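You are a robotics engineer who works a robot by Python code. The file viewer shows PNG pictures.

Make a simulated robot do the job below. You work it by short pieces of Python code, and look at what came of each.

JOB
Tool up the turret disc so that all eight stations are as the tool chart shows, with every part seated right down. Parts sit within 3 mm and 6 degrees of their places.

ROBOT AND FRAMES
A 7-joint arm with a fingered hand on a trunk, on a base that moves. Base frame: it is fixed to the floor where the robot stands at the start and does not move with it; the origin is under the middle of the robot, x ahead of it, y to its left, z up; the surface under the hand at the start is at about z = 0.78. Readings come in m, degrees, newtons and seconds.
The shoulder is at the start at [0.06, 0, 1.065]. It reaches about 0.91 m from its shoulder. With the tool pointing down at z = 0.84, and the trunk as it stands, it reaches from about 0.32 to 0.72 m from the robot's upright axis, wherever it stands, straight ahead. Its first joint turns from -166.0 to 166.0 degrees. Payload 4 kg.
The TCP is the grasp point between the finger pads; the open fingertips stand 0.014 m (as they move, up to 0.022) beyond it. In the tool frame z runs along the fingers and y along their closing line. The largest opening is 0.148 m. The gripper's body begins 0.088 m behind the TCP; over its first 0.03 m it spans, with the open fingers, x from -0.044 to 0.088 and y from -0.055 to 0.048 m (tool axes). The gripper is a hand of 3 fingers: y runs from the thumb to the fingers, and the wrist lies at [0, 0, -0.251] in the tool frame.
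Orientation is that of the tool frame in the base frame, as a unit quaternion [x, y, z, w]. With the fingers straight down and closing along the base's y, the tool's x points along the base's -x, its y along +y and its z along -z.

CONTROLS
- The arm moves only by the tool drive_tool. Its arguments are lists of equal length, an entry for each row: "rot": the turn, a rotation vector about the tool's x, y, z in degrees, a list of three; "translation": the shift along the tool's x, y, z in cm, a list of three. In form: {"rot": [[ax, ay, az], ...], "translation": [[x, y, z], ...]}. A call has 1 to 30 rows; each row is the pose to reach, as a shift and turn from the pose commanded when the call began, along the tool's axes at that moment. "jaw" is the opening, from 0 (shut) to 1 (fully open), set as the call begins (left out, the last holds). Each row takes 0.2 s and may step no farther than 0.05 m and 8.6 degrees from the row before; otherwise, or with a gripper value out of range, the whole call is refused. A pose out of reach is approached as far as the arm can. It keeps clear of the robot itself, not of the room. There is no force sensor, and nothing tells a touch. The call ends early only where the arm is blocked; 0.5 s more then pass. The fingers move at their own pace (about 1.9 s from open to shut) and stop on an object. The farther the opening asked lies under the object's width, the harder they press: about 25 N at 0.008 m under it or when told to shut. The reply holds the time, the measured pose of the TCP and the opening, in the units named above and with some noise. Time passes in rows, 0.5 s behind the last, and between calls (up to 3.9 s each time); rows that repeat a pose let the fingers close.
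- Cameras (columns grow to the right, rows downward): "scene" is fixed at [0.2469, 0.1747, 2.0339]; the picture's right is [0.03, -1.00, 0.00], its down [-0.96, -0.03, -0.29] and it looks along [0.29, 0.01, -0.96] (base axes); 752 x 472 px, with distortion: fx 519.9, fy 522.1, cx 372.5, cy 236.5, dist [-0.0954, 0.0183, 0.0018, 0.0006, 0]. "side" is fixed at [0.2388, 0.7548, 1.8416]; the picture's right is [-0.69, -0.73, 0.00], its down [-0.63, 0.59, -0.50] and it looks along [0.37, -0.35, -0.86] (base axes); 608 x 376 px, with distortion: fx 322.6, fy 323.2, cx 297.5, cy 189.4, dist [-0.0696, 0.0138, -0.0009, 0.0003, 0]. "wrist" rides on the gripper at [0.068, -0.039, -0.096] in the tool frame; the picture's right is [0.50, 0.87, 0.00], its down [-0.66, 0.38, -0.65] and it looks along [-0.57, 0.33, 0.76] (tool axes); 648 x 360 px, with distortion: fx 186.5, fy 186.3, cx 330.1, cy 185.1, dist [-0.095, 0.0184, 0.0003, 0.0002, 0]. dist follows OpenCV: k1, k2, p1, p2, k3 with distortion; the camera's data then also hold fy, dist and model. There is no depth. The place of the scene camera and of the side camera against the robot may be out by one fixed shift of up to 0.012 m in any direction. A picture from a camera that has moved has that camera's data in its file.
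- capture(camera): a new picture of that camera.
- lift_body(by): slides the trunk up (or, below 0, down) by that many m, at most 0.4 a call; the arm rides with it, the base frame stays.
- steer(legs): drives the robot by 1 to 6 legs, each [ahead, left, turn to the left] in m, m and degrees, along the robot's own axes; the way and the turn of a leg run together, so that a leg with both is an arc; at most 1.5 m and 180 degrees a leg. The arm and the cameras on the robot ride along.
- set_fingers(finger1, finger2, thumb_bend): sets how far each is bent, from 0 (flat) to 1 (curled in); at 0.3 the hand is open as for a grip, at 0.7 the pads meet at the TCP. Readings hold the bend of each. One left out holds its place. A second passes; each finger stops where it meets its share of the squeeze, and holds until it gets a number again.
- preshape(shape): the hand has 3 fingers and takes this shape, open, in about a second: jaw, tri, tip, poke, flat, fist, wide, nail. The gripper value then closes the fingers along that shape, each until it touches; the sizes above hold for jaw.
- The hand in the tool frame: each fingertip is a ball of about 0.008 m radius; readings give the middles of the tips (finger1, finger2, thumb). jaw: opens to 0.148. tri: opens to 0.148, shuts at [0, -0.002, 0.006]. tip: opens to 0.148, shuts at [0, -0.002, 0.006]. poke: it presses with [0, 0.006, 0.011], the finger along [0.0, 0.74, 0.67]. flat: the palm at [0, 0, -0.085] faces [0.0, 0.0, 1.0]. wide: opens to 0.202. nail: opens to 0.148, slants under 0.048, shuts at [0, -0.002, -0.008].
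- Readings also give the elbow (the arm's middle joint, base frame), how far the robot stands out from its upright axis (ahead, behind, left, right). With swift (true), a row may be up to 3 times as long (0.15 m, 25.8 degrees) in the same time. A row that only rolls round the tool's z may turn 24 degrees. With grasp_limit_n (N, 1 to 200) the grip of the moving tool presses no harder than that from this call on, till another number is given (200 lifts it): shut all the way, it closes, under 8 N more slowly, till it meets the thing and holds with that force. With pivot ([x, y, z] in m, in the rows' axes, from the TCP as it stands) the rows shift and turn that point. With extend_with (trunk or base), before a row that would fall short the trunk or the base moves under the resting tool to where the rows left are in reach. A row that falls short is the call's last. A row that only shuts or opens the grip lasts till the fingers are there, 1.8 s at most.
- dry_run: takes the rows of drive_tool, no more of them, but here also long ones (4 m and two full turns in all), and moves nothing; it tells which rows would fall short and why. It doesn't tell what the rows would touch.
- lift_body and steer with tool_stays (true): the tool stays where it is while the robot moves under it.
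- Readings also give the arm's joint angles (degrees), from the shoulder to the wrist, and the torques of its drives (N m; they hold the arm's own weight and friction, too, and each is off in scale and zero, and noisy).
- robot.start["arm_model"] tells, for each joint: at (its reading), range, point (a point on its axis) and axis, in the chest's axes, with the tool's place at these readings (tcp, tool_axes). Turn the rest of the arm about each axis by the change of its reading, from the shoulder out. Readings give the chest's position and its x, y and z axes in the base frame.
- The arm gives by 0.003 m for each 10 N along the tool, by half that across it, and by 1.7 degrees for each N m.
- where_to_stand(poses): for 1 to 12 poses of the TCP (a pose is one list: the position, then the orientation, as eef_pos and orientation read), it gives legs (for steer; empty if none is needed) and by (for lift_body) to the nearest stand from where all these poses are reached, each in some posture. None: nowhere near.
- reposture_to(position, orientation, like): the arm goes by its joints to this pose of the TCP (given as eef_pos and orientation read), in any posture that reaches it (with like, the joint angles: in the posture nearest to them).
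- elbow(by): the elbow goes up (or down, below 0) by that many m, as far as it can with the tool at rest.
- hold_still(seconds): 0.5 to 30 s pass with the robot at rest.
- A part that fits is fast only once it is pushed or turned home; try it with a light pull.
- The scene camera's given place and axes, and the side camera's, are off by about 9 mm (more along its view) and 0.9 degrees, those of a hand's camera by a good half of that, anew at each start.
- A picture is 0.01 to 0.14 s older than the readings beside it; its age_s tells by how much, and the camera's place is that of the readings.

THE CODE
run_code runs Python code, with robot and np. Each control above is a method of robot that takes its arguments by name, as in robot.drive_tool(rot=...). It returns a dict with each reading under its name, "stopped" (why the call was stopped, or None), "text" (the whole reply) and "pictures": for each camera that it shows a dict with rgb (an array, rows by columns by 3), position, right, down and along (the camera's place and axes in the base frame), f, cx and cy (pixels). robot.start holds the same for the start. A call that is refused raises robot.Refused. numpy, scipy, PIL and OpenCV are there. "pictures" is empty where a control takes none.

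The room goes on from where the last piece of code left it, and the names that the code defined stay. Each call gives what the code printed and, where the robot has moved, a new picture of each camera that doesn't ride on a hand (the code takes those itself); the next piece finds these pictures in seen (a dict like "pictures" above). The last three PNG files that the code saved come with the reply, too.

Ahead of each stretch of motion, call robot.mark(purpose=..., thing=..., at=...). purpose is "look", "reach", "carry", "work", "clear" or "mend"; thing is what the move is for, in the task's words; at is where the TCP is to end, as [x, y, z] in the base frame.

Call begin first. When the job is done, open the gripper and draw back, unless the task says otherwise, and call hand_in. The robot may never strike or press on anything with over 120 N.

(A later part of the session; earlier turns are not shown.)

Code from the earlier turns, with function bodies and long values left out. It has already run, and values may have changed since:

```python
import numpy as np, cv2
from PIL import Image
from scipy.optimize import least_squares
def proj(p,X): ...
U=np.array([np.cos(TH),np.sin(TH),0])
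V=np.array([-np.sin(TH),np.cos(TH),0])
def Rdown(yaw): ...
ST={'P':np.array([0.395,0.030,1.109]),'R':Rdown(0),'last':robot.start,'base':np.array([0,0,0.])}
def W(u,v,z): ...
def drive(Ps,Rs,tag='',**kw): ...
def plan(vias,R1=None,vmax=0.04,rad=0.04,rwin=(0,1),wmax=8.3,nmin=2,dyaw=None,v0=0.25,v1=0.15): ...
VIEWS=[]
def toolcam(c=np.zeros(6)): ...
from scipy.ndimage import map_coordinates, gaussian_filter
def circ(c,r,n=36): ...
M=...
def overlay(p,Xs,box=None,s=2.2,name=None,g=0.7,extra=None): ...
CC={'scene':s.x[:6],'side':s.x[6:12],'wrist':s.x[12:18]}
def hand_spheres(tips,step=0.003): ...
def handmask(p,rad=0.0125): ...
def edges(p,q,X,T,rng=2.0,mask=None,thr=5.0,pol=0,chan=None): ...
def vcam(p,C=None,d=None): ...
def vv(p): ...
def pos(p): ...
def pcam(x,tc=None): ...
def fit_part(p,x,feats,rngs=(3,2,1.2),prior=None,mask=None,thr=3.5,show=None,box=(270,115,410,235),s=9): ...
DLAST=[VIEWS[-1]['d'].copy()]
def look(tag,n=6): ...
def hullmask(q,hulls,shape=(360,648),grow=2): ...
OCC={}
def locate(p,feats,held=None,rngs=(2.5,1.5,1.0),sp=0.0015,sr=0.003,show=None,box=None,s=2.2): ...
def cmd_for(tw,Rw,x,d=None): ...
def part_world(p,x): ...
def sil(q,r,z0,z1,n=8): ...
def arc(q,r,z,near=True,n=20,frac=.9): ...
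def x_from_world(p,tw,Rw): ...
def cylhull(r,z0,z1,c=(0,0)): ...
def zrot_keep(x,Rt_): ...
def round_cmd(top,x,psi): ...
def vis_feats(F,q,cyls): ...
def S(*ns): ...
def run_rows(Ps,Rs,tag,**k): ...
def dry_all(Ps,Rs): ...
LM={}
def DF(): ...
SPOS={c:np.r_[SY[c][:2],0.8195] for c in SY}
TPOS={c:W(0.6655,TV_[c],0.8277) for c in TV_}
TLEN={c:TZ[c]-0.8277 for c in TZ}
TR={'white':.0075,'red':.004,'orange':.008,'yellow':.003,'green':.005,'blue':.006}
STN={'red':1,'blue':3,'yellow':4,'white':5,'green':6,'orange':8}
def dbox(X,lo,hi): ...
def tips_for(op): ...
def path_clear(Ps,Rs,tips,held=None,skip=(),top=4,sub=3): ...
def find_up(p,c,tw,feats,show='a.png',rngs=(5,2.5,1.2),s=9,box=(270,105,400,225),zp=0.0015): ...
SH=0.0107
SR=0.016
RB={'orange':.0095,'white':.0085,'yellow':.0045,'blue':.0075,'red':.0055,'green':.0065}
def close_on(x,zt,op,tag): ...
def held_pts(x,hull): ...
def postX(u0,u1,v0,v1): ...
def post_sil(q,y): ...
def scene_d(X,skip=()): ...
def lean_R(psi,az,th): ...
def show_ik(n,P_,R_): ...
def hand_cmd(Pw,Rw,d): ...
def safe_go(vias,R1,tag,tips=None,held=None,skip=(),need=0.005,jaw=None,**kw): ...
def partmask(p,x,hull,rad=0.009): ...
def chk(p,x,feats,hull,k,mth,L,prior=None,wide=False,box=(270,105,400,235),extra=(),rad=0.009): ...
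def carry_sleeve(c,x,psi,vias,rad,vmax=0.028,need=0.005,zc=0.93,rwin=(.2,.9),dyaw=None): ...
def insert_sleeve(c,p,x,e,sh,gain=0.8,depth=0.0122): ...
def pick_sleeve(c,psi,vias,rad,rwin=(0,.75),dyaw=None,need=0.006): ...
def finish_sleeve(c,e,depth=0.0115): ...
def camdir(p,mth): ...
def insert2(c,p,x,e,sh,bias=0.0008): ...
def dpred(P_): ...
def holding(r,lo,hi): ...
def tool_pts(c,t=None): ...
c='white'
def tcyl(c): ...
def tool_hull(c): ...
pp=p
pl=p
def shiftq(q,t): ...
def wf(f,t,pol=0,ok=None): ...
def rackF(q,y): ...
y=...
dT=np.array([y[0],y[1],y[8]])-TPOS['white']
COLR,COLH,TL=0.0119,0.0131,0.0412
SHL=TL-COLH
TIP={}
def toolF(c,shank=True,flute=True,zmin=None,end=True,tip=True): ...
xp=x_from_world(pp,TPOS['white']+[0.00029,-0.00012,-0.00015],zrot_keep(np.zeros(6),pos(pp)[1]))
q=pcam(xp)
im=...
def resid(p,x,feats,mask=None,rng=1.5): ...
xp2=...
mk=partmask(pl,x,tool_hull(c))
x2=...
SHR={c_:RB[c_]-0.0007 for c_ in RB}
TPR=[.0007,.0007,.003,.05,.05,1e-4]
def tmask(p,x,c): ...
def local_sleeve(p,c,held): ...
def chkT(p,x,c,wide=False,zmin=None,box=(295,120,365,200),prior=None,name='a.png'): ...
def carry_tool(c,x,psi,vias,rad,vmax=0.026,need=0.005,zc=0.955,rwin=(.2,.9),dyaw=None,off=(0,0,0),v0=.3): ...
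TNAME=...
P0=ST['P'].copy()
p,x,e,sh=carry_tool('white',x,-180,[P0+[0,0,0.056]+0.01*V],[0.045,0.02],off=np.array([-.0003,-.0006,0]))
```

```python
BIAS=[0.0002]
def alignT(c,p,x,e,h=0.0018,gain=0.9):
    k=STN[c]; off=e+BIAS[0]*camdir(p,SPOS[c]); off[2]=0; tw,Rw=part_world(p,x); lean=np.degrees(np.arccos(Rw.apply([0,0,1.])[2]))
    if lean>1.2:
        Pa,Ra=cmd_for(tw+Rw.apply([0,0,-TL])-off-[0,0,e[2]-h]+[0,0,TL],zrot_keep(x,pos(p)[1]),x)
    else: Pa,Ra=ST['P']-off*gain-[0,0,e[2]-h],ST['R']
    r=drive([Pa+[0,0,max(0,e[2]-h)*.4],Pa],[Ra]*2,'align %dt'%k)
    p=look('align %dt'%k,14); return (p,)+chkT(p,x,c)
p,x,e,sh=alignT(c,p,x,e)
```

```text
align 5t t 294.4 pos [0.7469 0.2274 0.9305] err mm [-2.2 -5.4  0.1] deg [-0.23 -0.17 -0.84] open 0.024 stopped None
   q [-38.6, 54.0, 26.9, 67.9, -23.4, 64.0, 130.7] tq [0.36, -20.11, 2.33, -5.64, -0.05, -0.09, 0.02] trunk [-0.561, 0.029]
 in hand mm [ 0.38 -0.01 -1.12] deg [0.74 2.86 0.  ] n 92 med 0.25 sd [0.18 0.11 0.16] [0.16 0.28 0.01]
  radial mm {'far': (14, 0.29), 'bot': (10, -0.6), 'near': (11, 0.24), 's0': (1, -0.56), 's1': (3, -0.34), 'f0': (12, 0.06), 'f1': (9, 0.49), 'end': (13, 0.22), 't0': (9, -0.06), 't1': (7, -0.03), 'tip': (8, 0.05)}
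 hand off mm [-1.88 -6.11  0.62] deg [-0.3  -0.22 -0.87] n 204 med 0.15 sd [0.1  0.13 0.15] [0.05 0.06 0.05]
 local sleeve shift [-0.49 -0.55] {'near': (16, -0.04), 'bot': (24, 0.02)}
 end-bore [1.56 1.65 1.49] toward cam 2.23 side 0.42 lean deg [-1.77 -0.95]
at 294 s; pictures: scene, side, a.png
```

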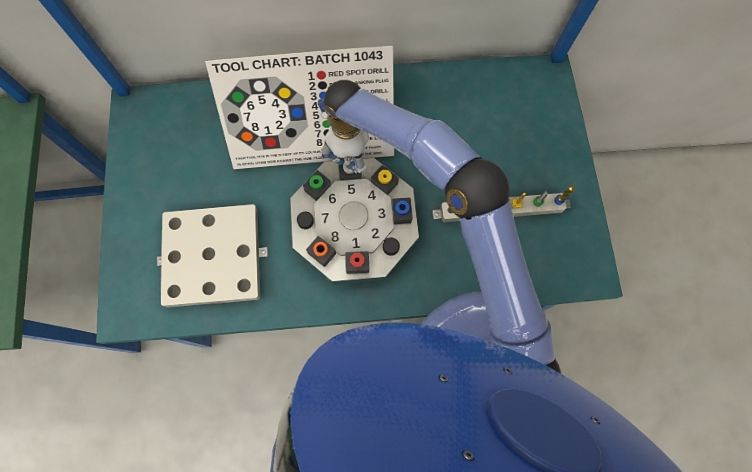

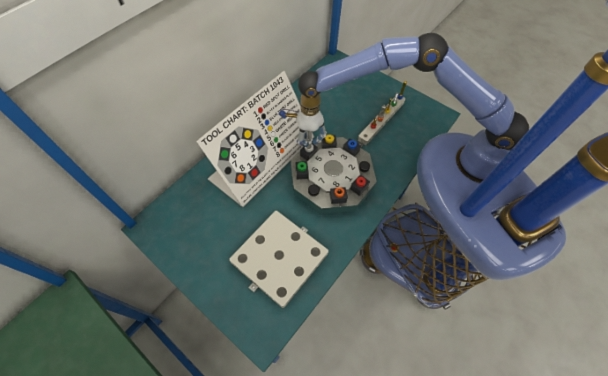

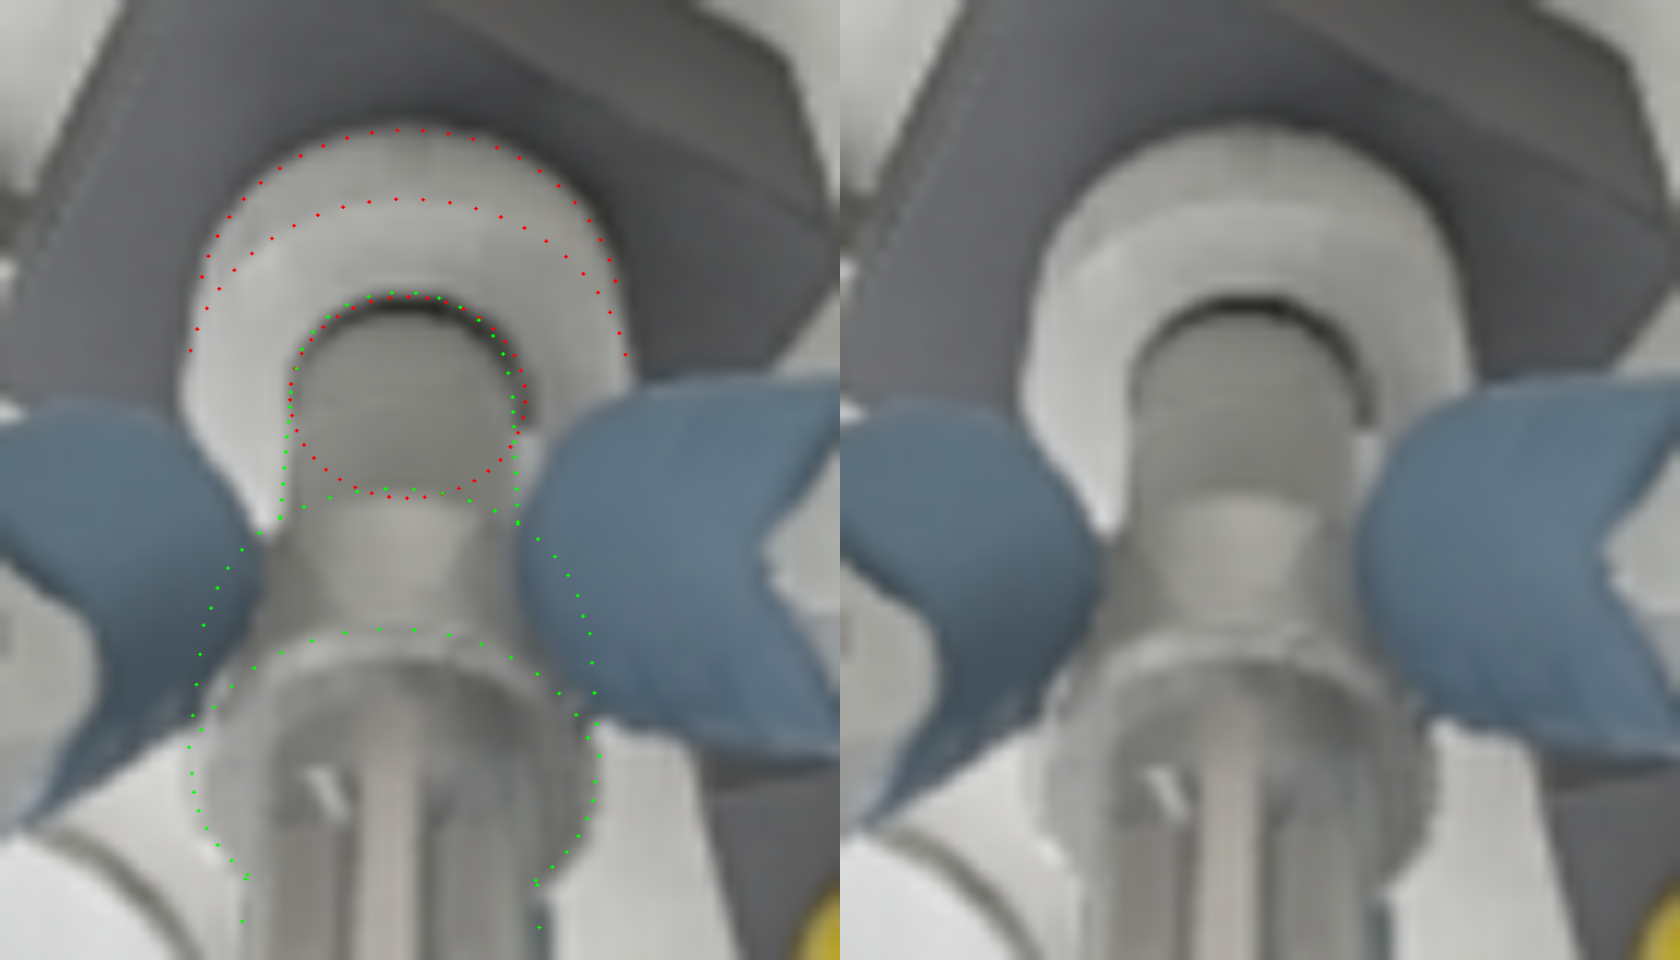

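```python
pov=VIEWS[-2]; x=pov['x'].copy()
def same(pa,pb,c,x):
    """shift of the tool's flute and collar between two pictures, px"""
    out=[]
    for z0,z1 in((-0.006,0.012),(TLEN[c]-0.012,TLEN[c]+0.001)):
        m=hullmask(pcam(x),[cylhull(TR[c]+0.0005 if z0>0 else 0.010,z1,z0)],grow=0)
        A=gaussian_filter(pa['rgb'].astype(np.float32).mean(2),.7); B=gaussian_filter(pb['rgb'].astype(np.float32).mean(2),.7); A=A-gaussian_filter(A,3); B=B-gaussian_filter(B,3)
        ii=np.argwhere(m>0).astype(float); a=A[m>0]
        f=lambda s:-np.corrcoef(a,map_coordinates(B,[ii[:,0]+s[1],ii[:,1]+s[0]],order=1))[0,1]
        g=[(f((i,j)),i,j) for i in np.arange(-4,4.1,.5) for j in np.arange(-5,5.1,.5)]; _,i0,j0=min(g)
        g=[(f((i,j)),i,j) for i in i0+np.arange(-.5,.51,.1) for j in j0+np.arange(-.5,.51,.1)]; out.append(np.round(min(g),2).tolist())
    print(' in-hand shift (corr,du,dv) collar',out[0],'tip',out[1]); return out
def relT(p,x,c,box=(295,120,365,200),name='a.png',loc=True):
    hm=hullmask(pcam(x),tool_hull(c),grow=1)
    if loc: locate(p,DF(),held=hm,rngs=(2.5,1.5,1),sp=0.003,sr=0.005)
    p['occ']=dict(OCC); p['x']=x.copy()
    sh=local_sleeve(p,c,hm); tw,Rw=part_world(p,x); e=tw+Rw.apply([0,0,-TL])-SPOS[c]-sh; cd=camdir(p,SPOS[c]); lat=np.cross([0,0,1.],cd)
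    print(' end-bore',np.round(e*1000,2),'toward cam %.2f side %.2f'%(e@cd*1000,e@lat*1000),'lean deg',np.round(np.degrees(Rw.apply([0,0,1.])[:2]),2))
    Xs=[tw+Rw.apply(f[0]) for f in toolF(c)(pcam(x)).values()]
    a=overlay(vv(p),p['sF'],box=box,s=12,g=.6,extra=proj(vv(p),np.vstack(Xs))); b=overlay(vv(p),[],box=box,s=12,g=.6); Image.fromarray(np.hstack([a,b])).save(name)
    return e,sh
same(pov,p,c,x); e,sh=relT(p,x,c,loc=False)
```

```text
in-hand shift (corr,du,dv) collar [-0.98, -0.0, 0.1] tip [-0.94, -0.0, 0.7]
 local sleeve shift [-0.49 -0.55] {'near': (16, -0.03), 'bot': (24, 0.02)}
 end-bore [0.34 0.66 2.01] toward cam 0.66 side 0.34 lean deg [0.13 0.32]
at 294 s; pictures: a.png
```

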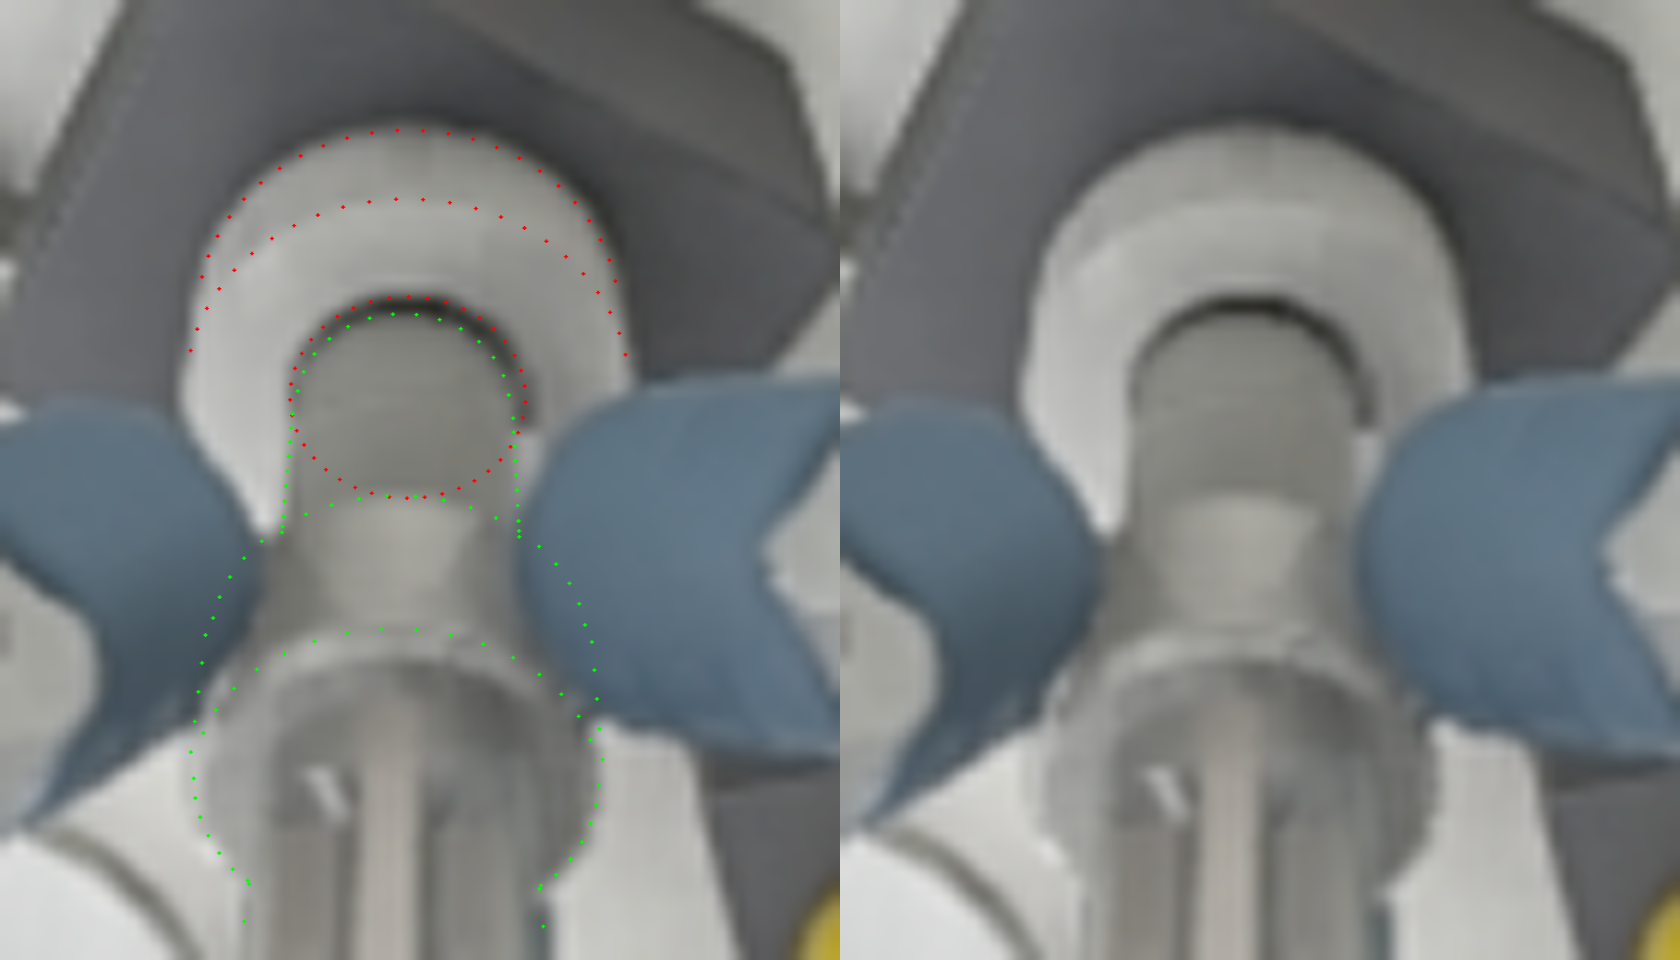

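```python
def enterT(c,p,x,e,depth=0.005,gain=1.0):
    k=STN[c]; off=e+BIAS[0]*camdir(p,SPOS[c]); off[2]=0
    P0=ST['P']-gain*off*(np.linalg.norm(off)>0.0002); D=e[2]+depth
    r=drive([P0-[0,0,D*f] for f in(.06,.3,.62,1)],[ST['R']]*4,'enter %dt'%k)
    p2=look('enter %dt'%k,12); s_=same(p,p2,c,x); e2,sh=relT(p2,x,c); return p2,e2,s_
pal=p; p,e,s_=enterT(c,p,x,e)
```

```text
enter 5t t 295.9 pos [0.749  0.2272 0.9235] err mm [ 0.4 -4.8  0.1] deg [-0.25  0.06 -0.84] open 0.024 stopped None
   q [-38.7, 54.7, 26.7, 68.0, -23.3, 63.6, 130.6] tq [0.37, -20.11, 2.88, -5.12, 0.17, 0.06, 0.05] trunk [-0.561, 0.029]
 in-hand shift (corr,du,dv) collar [-0.88, -0.2, 0.4] tip [-0.87, -1.3, 0.8]
 hand off mm [-2.15 -5.63  0.74] deg [-0.34  0.06 -0.86] n 200 med 0.15 sd [0.09 0.12 0.14] [0.05 0.06 0.05]
 local sleeve shift [-0.82 -0.57] {'near': (16, 0.06), 'bot': (24, -0.03)}
 end-bore [-0.3   0.36 -4.88] toward cam -0.03 side 0.47 lean deg [0.41 0.35]
at 296 s; pictures: scene, side, a.png
```

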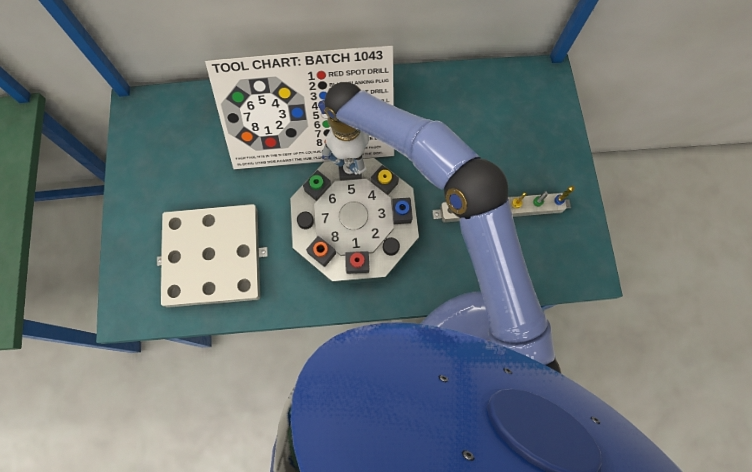

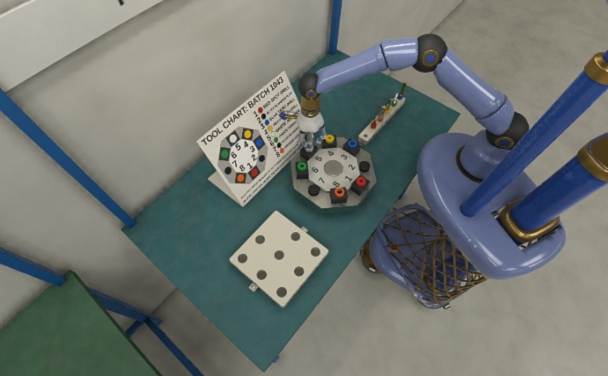

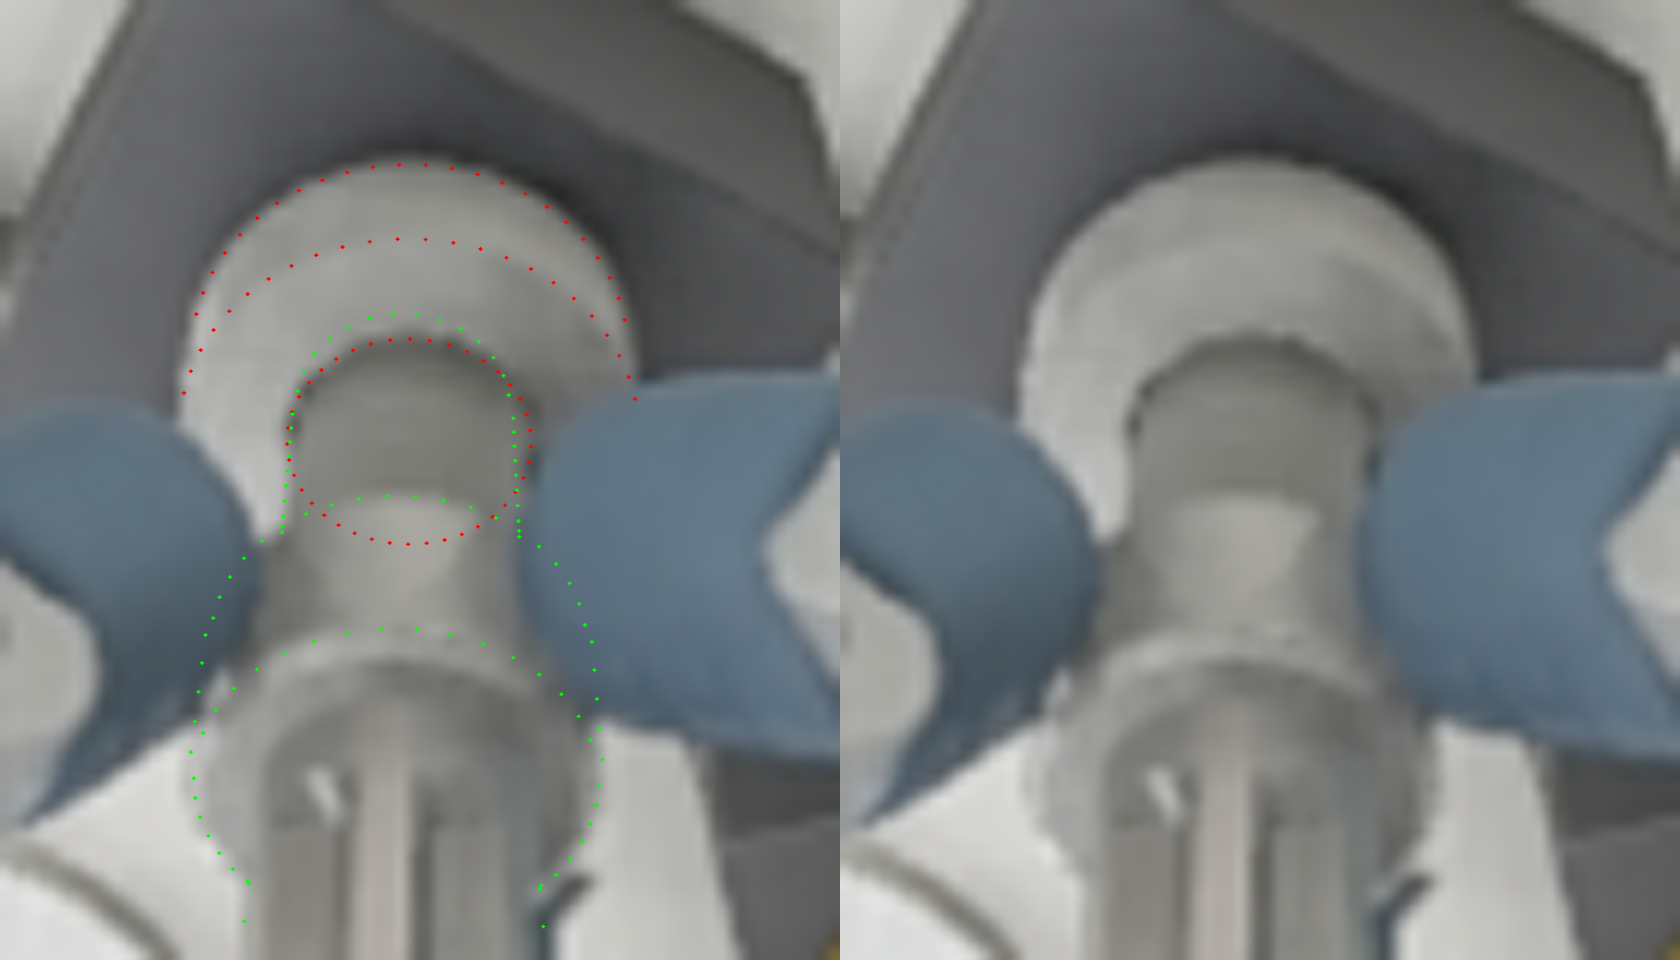

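```python
def downT(c,p,x,e,gap=0.0008):
    k=STN[c]; tipz=max(t[2] for t in ST['last']['fingertips'])+0.008
    stop=max(tipz+gap-(x[2]+COLH),0.0003); D=e[2]+SHL-stop; off=e.copy(); off[2]=0; off*=0.6
    print(' down',round(D*1000,1),'short of seat',round(stop*1000,1))
    r=drive([ST['P']-off*min(1,2*f)-[0,0,D*f] for f in(.15,.4,.68,.9,1)],[ST['R']]*5,'down %dt'%k)
    p2=look('down %dt'%k,10); s_=same(p,p2,c,x); return p2,s_
pen=p; p,s_=downT(c,p,x,e)
locate(p,DF(),held=hullmask(pcam(x),tool_hull(c),grow=1)); tw,Rw=part_world(p,x); print(np.round((tw-SPOS[c]-[0,0,COLH])*1000,2))
overlay(vv(p),[],name='a.png',box=(280,120,380,220),s=10)
```

```text
down 20.2 short of seat 3.1
down 5t t 297.3 pos [0.7472 0.2262 0.904 ] err mm [-1.6 -5.6  0.8] deg [-0.13  0.07 -0.72] open 0.024 stopped None
   q [-38.8, 56.1, 26.0, 68.8, -23.6, 61.2, 130.8] tq [0.62, -18.95, 1.94, -3.77, 0.0, 0.31, 0.07] trunk [-0.561, 0.029]
 in-hand shift (corr,du,dv) collar [-0.89, -0.0, 0.2] tip [-0.82, 0.9, 0.6]
 hand off mm [-2.44 -6.32  1.06] deg [-0.23  0.11 -0.88] n 195 med 0.17 sd [0.08 0.1  0.12] [0.04 0.05 0.04]
[-0.93 -0.87  3.39]
at 297 s; pictures: scene, side, a.png
```

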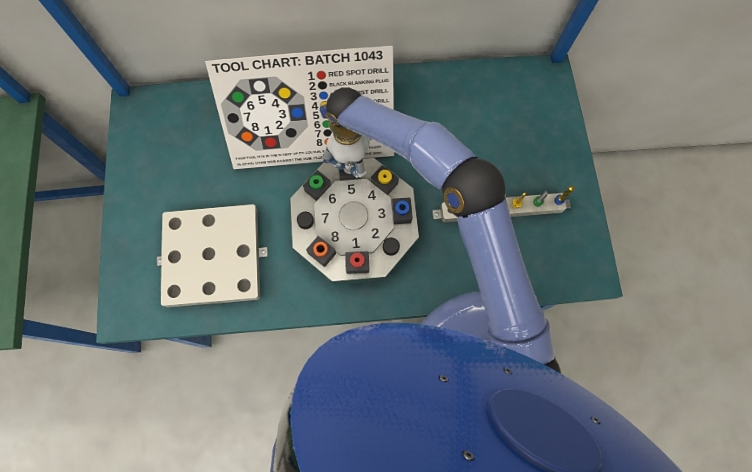

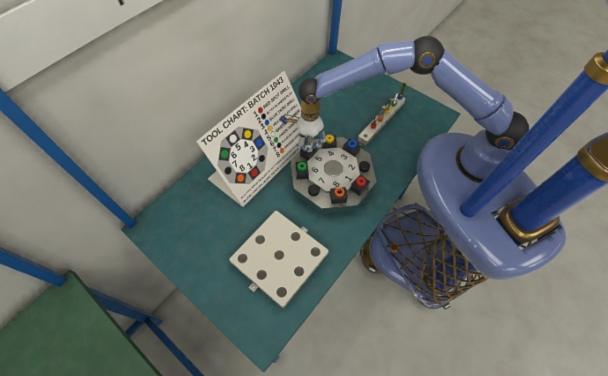

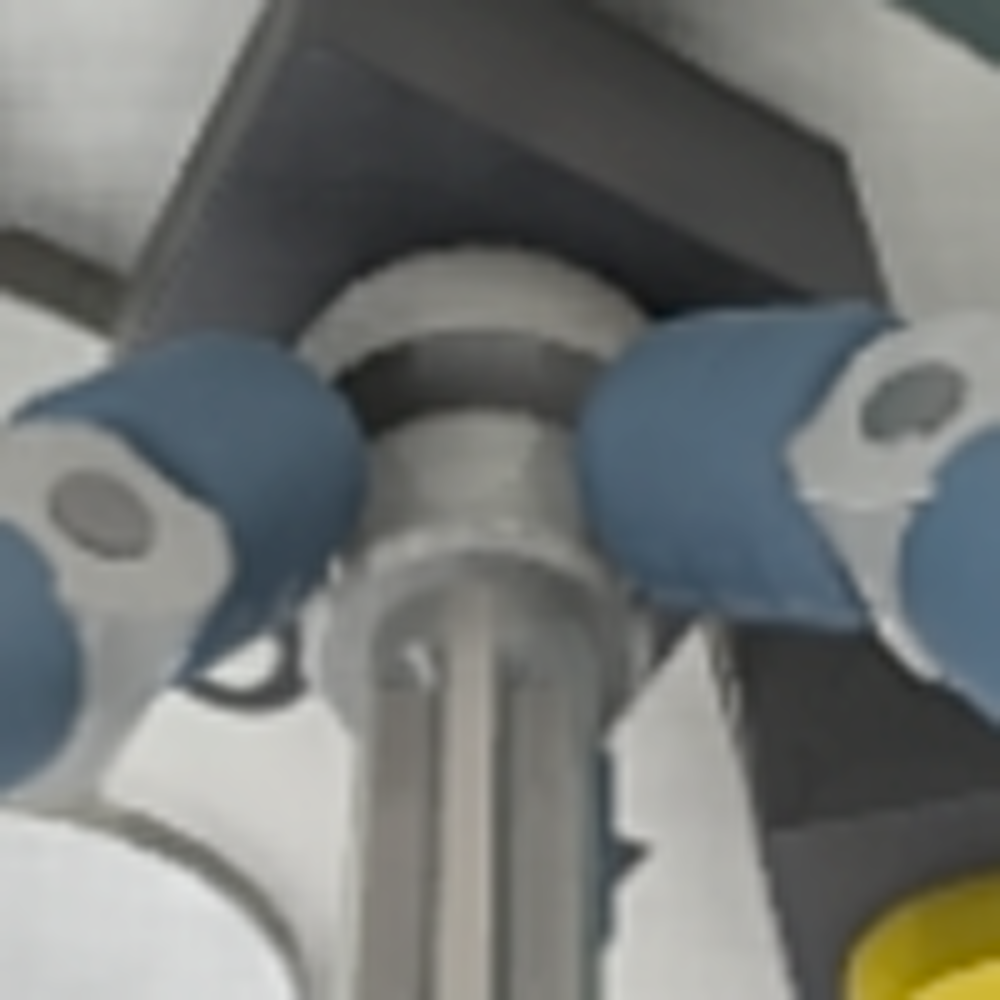

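```python
def reg_tool(c,t=None):
    k=STN[c]; TPOS[c]=(SPOS[c]+[0,0,COLH]) if t is None else t; LM.pop('k%d'%k,None)
    OCC['T%d'%k]=[cylhull(0.0125,TPOS[c][2]-COLH,TPOS[c][2],TPOS[c]),cylhull(TR[c]+.001,TPOS[c][2],TPOS[c][2]+TLEN[c]+.002,TPOS[c])]
def letgo(c,p,x):
    k=STN[c]; robot.mark(purpose='clear',thing='%s in station %d'%(TNAME[c],k),at=(ST['P']+[0,0,TLEN[c]+0.022]).tolist())
    r=drive([ST['P']],[ST['R']],'open %dt'%k,jaw=0.046/0.148); reg_tool(c)
    p2=look('open %dt'%k,12); locate(p2,DF(),sp=0.002,sr=0.004); p2['occ']=dict(OCC)
    x2=x_from_world(p2,TPOS[c],zrot_keep(np.zeros(6),pos(p2)[1]))
    x2=fit_part(p2,x2,toolF(c,shank=False),(4,2,1.2,1),prior=[.001,.001,.004,.02,.02,1e-4],mask=tmask(p2,x2,c),show='a.png',box=(280,120,380,330),s=6)
    tw,Rw=part_world(p2,x2); print(' tool',c,'top - seat',np.round((tw-TPOS[c])*1000,2),'lean',np.round(np.degrees(Rw.apply([0,0,1.])[:2]),2))
    overlay(vv(p2),[],name='b.png',box=(290,130,370,210),s=12,g=.6); return p2,x2
pdn=p; p,x=letgo(c,p,x)
```

```text
open 5t t 298.8 pos [0.7468 0.2259 0.9035] err mm [-2.  -5.9  0.3] deg [-0.25  0.18 -0.84] open 0.0464 stopped None
   q [-38.8, 56.2, 26.0, 68.8, -23.6, 61.3, 130.7] tq [-0.12, -19.17, 1.92, -5.25, -0.09, -0.11, 0.05] trunk [-0.561, 0.029]
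 hand off mm [-2.9  -6.69  0.76] deg [-0.29  0.17 -0.91] n 190 med 0.19 sd [0.09 0.1  0.12] [0.05 0.06 0.04]
 in hand mm [ 1.11 -0.38  1.73] deg [ 0.41  2.62 -0.  ] n 82 med 0.26 sd [0.18 0.11 0.22] [0.26 0.5  0.01]
 tool white top - seat [-0.92 -0.71 -0.33] lean [-1.18 -0.62]
at 299 s; pictures: scene, side, a.png, b.png
```

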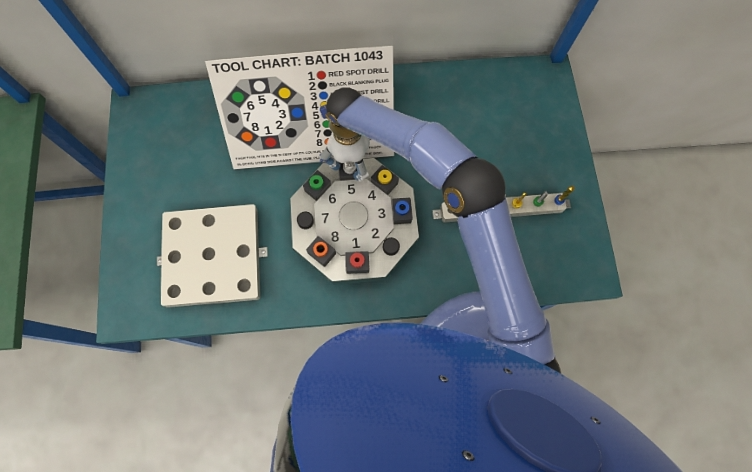

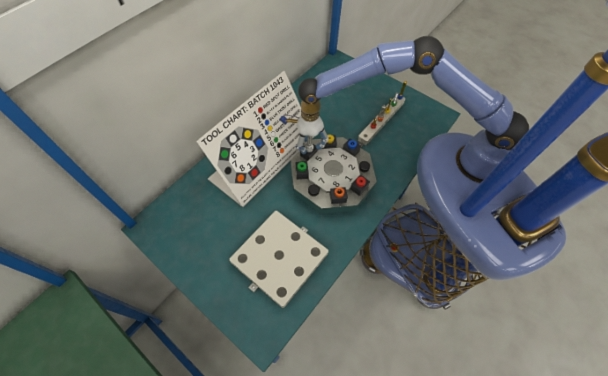

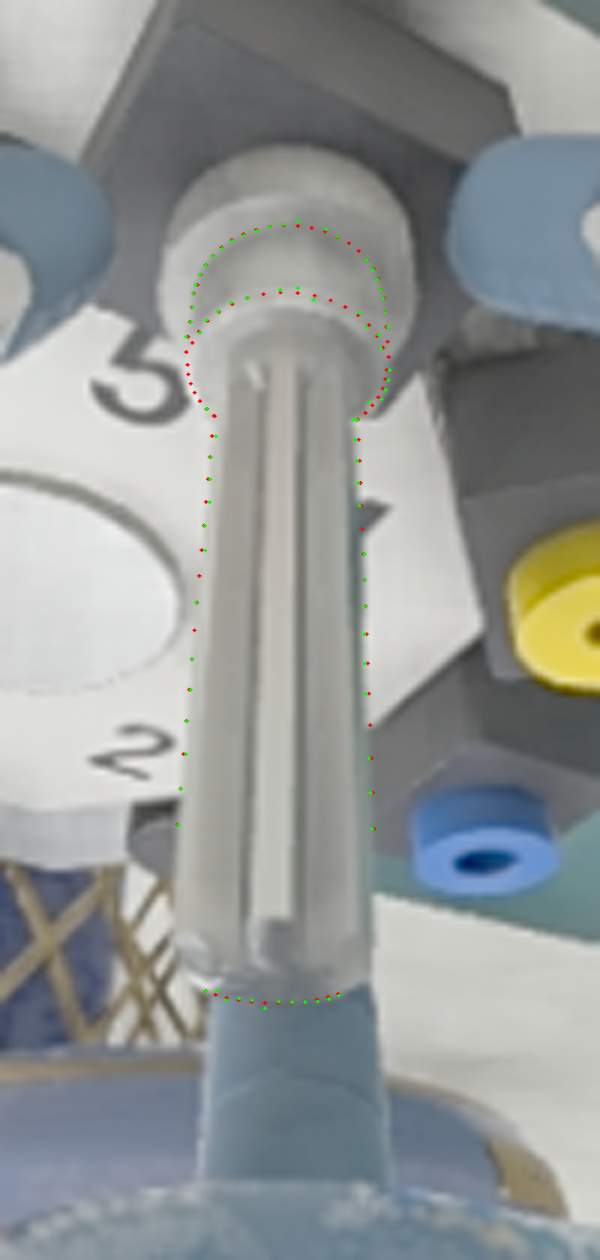

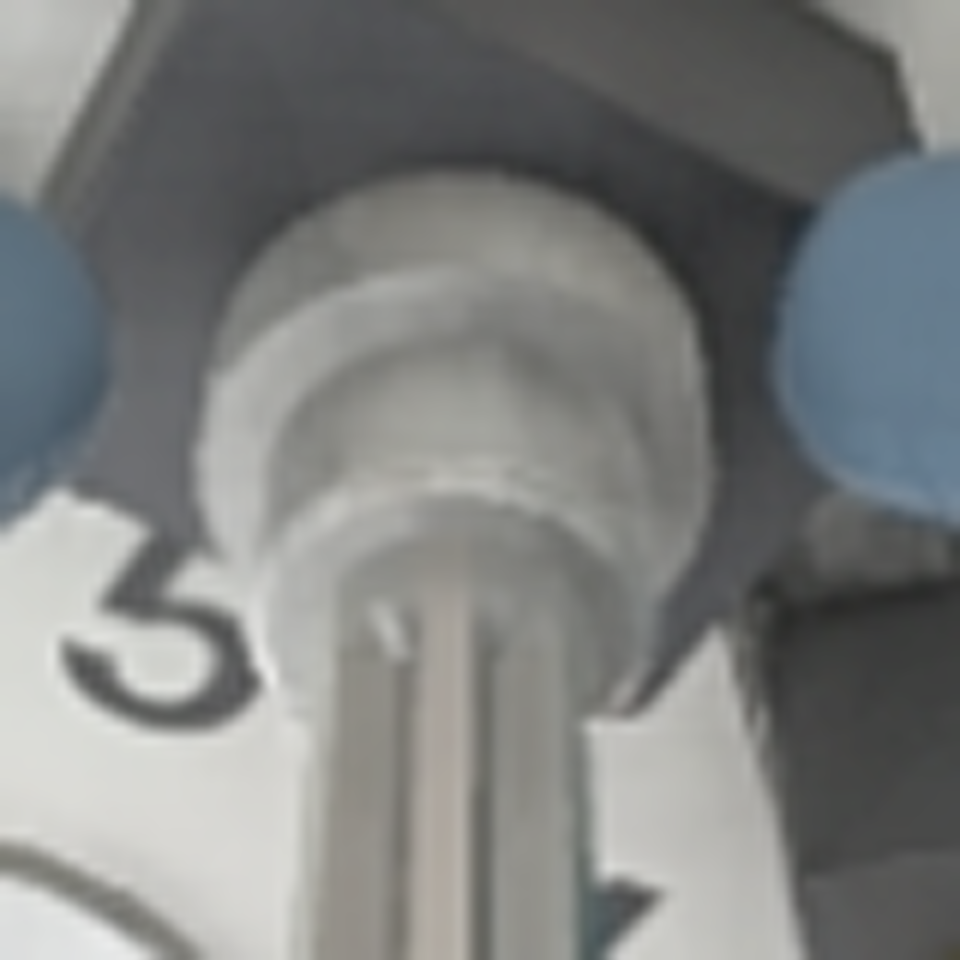

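```python
def fmask(p,which,rad):
    tc=toolcam(CC['wrist']); m=np.zeros((360,648),np.uint8); C=hand_spheres(p['r']['fingertips']); an=np.degrees(np.arctan2(C[:,1],C[:,0]))%360; a=np.arange(16)*np.pi/8
    for c_,a_ in zip(C,an):
        if min(abs(a_-w) for w in which)>20: continue
        d=c_-tc['position']; d/=np.linalg.norm(d); e1=np.cross(d,[0,0,1.]); e1/=np.linalg.norm(e1); e2=np.cross(d,e1)
        cv2.fillConvexPoly(m,np.round(proj(tc,c_+rad*(np.cos(a)[:,None]*e1+np.sin(a)[:,None]*e2))).astype(np.int32),1)
    return m
def tmask(p,x,c): return fmask(p,(30,270),0.0092)
_toolF=toolF
def toolF(c,shank=True,flute=None,zmin=None,end=True,tip=True): return _toolF(c,shank,(c=='white') if flute is None else flute,zmin,end,tip)
DRES=[np.array([-0.0068,-0.0052,0.001])-dpred(W(.6637,-.1095,.825))[:3]]; print(DRES)
def reach_tool(c,psi,vias,rad,zg=-0.002,rwin=(.15,.8),need=0.003,vmax=0.04,h=0.095):
    tgt=TPOS[c]+[0,0,zg]; DLAST[0]=dpred(tgt); DLAST[0][:3]+=DRES[0]; Pg,Rg=hand_cmd(tgt,Rdown(M['dth']+psi),DLAST[0])
    robot.mark(purpose='reach',thing=TNAME[c],at=tgt.tolist())
    r=safe_go(vias+[Pg+[0,0,h],Pg],Rg,'to %s tool'%c,tips=tips_for(0.046),need=need,vmax=vmax,rad=rad+[0.03],rwin=rwin)
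    p=look('pre %s t'%c,12); x=find_up(p,c,TPOS[c],toolF(c,shank=False),zp=0.0012,rngs=(5,2.5,1.2,1),show='b.png',box=(280,125,380,320),s=6); resid(p,x,toolF(c,shank=False),handmask(p,.01))
    return p,x
c='red'; P0=ST['P'].copy()
p,x=reach_tool(c,-165,[P0+[0,0,0.105]],[0.025],h=0.11)
```

```text
[array([-0.0004,  0.0008,  0.0004])]
  clear mm [('rack', np.float64(1.8), 'row 15', 'hand'), ('twhite', np.float64(4.7), 'row 0', 'hand'), ('swhite', np.float64(8.0), 'row 0', 'hand'), ('tred', np.float64(11.0), 'row 15', 'hand')]
Traceback (most recent call last):
  File "code164", line 19, in <module>
    p,x=reach_tool(c,-165,[P0+[0,0,0.105]],[0.025],h=0.11)
        ~~~~~~~~~~^^^^^^^^^^^^^^^^^^^^^^^^^^^^^^^^^^^^^^^^
  File "code164", line 15, in reach_tool
    r=safe_go(vias+[Pg+[0,0,h],Pg],Rg,'to %s tool'%c,tips=tips_for(0.046),need=need,vmax=vmax,rad=rad+[0.03],rwin=rwin)
  File "code120", line 7, in safe_go
    if not t.startswith('every') or c_<need: raise RuntimeError('not driven: %s / %.4f'%(t,c_))
                                             ^^^^^^^^^^^^^^^^^^^^^^^^^^^^^^^^^^^^^^^^^^^^^^^^^^
RuntimeError: not driven: every row is in reach / 0.0018
at 299 s; pictures: scene, side
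```

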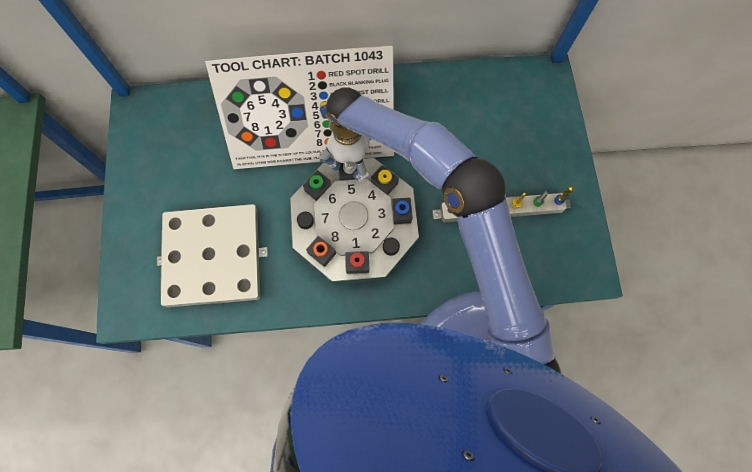

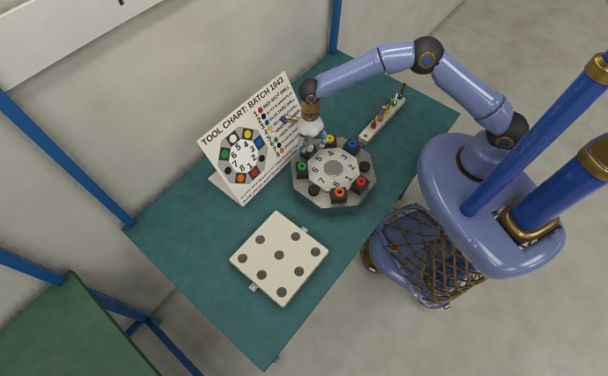

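```python
_scene_d2=scene_d
def scene_d(X,skip=()):
    D=_scene_d2(X,skip)
    if 'rack' in D: D['rack']=dbox(np.c_[X@U,X@V,X[:,2]],[.6415,-.41,.7],[.686,-.0855,.8078])
    return D
def safe_go(vias,R1,tag,tips=None,held=None,skip=(),need=0.005,jaw=None,**kw):
    Ps,Rs=plan(vias,R1,**kw); t=dry_all(Ps,Rs); dr=DLAST[0][:3]-dpred(Ps[-1])[:3]
    keep=ST['P']; ST['P']=keep+dpred(keep)[:3]+dr
    try: c_=path_clear([a+dpred(a)[:3]+dr for a in Ps],Rs,tips or ST['last']['fingertips'],held,skip)
    finally: ST['P']=keep
    if not t.startswith('every') or c_<need: raise RuntimeError('not driven: %s / %.4f'%(t,c_))
    r=run_rows(Ps,Rs,tag,**({} if jaw is None else {'jaw':jaw/0.148}))
    if r['stopped']: raise RuntimeError(r['stopped'])
    return r
p,x=reach_tool(c,-165,[P0+[0,0,0.105]],[0.025],h=0.11,need=0.0025)
```

```text
clear mm [('rack', np.float64(2.8), 'row 15', 'hand'), ('twhite', np.float64(9.5), 'row 0', 'hand'), ('tred', np.float64(11.0), 'row 15', 'hand'), ('swhite', np.float64(11.0), 'row 0', 'hand')]
to red tool t 302.5 pos [ 0.6821 -0.0811  0.825 ] err mm [-4.5 -4.8  1.3] deg [-0.22  0.22 -0.8 ] open 0.0465 stopped None
   q [-5.4, 42.9, 19.8, 115.1, -30.3, 27.2, 97.1] tq [0.17, -14.85, 1.06, -2.78, -0.18, -0.16, 0.07] trunk [-0.561, 0.029]
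 in hand mm [-0.63 -0.98 -2.66] deg [ 0.03 -0.02  0.  ] n 59 med 0.17 sd [0.3  0.17 0.44] [0.22 0.22 0.01]
  radial mm {'far': (18, 0.1), 'bot': (20, 0.02), 'near': (14, 0.05), 's0': (5, -0.35), 's1': (5, -0.47)}
at 302 s; pictures: scene, side, b.png
```

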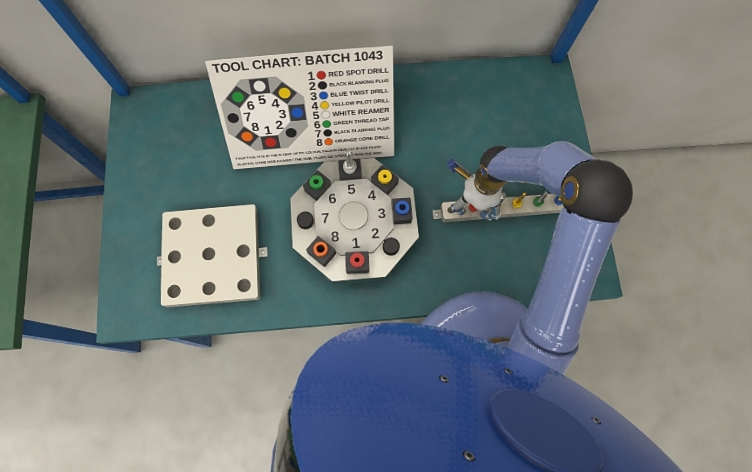

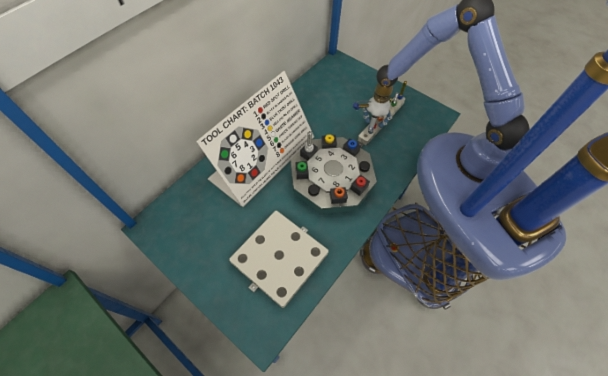

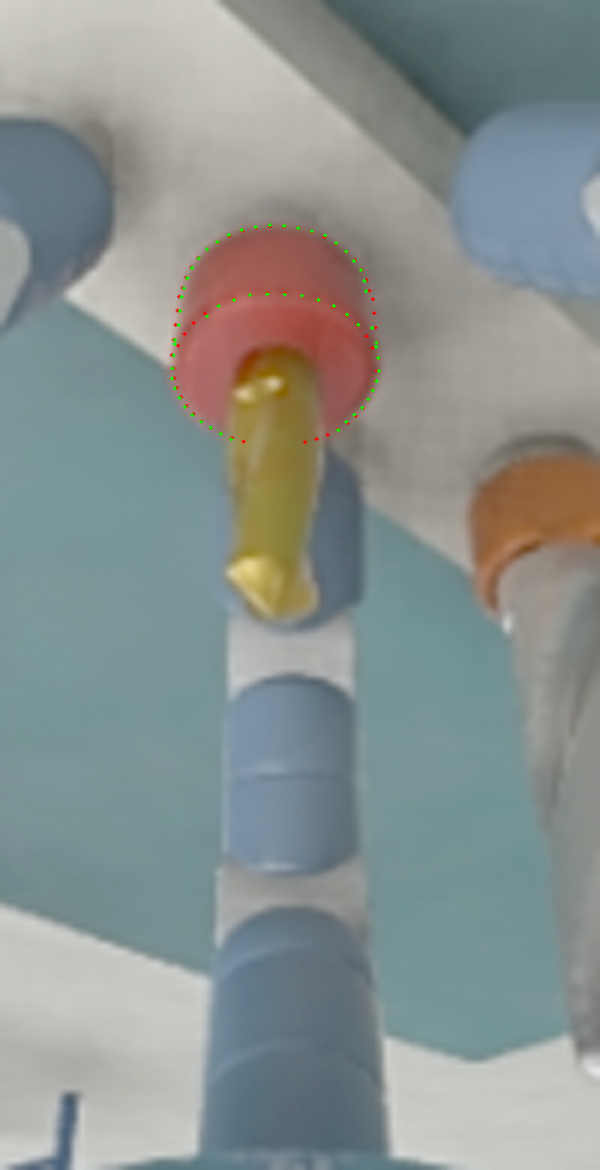

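```python
def grip_tool(c,p,x,zt=None):
    zt=x[2] if (zt is None and -0.0032<x[2]<-0.0013) else (zt if zt is not None else -0.002)
    r,x=close_on(x,zt,0.018,'grip %s tool'%c); holding(r,0.020,0.029)
    p=look('held %s t'%c,10); x=np.r_[0,0,x[2],0,0,0.]
    x=fit_part(p,x,toolF(c,shank=False),(3,1.5,1),prior=[.0008,.0008,.003,.02,.02,1e-4],mask=tmask(p,x,c),show='b.png',box=(280,125,380,320),s=6); return p,x
ppre=p; xpre=x.copy(); p,x=grip_tool(c,p,x)
```

```text
grip red tool t 303.5 pos [ 0.6807 -0.0804  0.8247] err mm [-5.6 -5.   1. ] deg [-0.22  0.22 -0.8 ] open 0.0215 stopped None
   q [-5.6, 42.7, 19.7, 115.3, -30.3, 27.1, 97.3] tq [0.23, -14.87, 1.28, -3.11, -0.13, -0.13, 0.05] trunk [-0.561, 0.029]
   [[15.5, 9.2, 5.0], [-15.7, 9.5, 5.1], [-0.3, -16.9, 4.2]]
 in hand mm [-0.08  0.44 -2.95] deg [ 0.7   0.11 -0.  ] n 44 med 0.18 sd [0.33 0.21 0.46] [0.86 0.71 0.01]
at 303 s; pictures: scene, side, b.png
```

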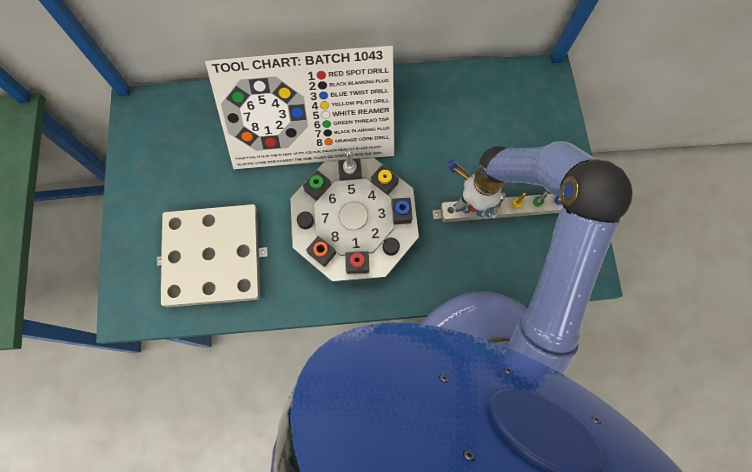

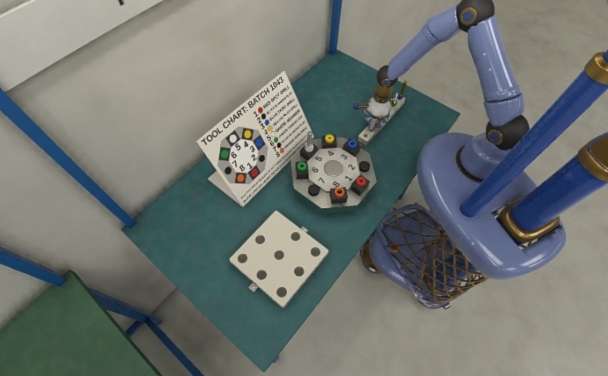

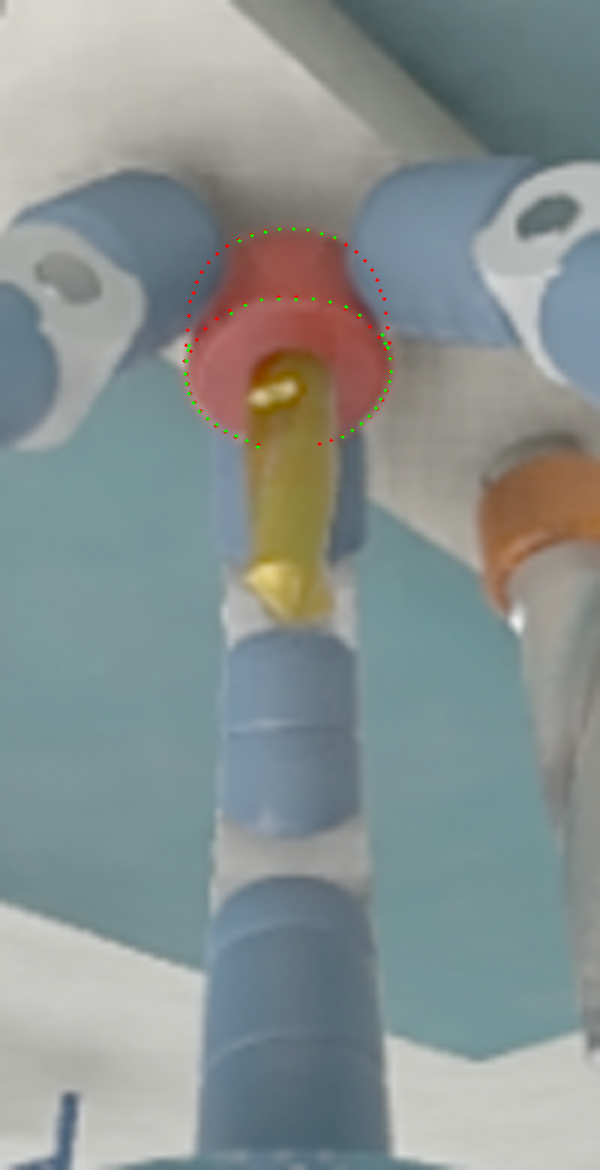

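```python
P0=ST['P'].copy()
p,x,e,sh=carry_tool('red',x,-150,[P0+[0,0,0.085],W(0.57,0.03,0.957)],[0.04,0.06,0.02],zc=0.957,v0=.15,rwin=(.25,.9))
```

```text
clear mm [('sred', np.float64(8.0), 'row 18', 'part'), ('torange', np.float64(17.9), 'row 0', 'hand'), ('B1', np.float64(18.7), 'row 18', 'part'), ('hub', np.float64(39.0), 'row 18', 'part')]
over 1t t 307.7 pos [0.5211 0.2017 0.936 ] err mm [-1.6 -1.3  1.4] deg [-0.09  0.15 -0.86] open 0.0213 stopped None
   q [-37.8, 28.9, 38.0, 118.2, -27.2, 42.0, 127.8] tq [0.18, -12.71, 1.92, -4.07, -0.03, -0.15, 0.09] trunk [-0.561, 0.029]
   [[15.5, 9.2, 5.0], [-15.7, 9.5, 5.1], [-0.9, -16.5, 4.5]]
 in hand mm [-0.02  0.64 -2.79] deg [-0.22  0.91  0.  ] n 67 med 0.21 sd [0.31 0.19 0.42] [0.27 0.3  0.01]
  radial mm {'far': (21, 0.01), 'bot': (8, -0.19), 'near': (10, 0.18), 's0': (1, -0.29), 's1': (2, -0.16), 'end': (14, 0.07), 't0': (6, 0.31), 't1': (7, 0.35)}
 hand off mm [-2.37 -2.11  0.92] deg [-0.29  0.08 -0.95] n 194 med 0.23 sd [0.1 0.1 0.2] [0.07 0.06 0.03]
 local sleeve shift [-0.25 -0.08] {'bore': (16, -0.05), 'near': (16, -0.13), 'bot': (24, 0.14)}
 end-bore [1.76 1.23 8.17] toward cam 1.83 side -1.13 lean deg [-1.12  0.37]
at 308 s; pictures: scene, side, a.png
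```

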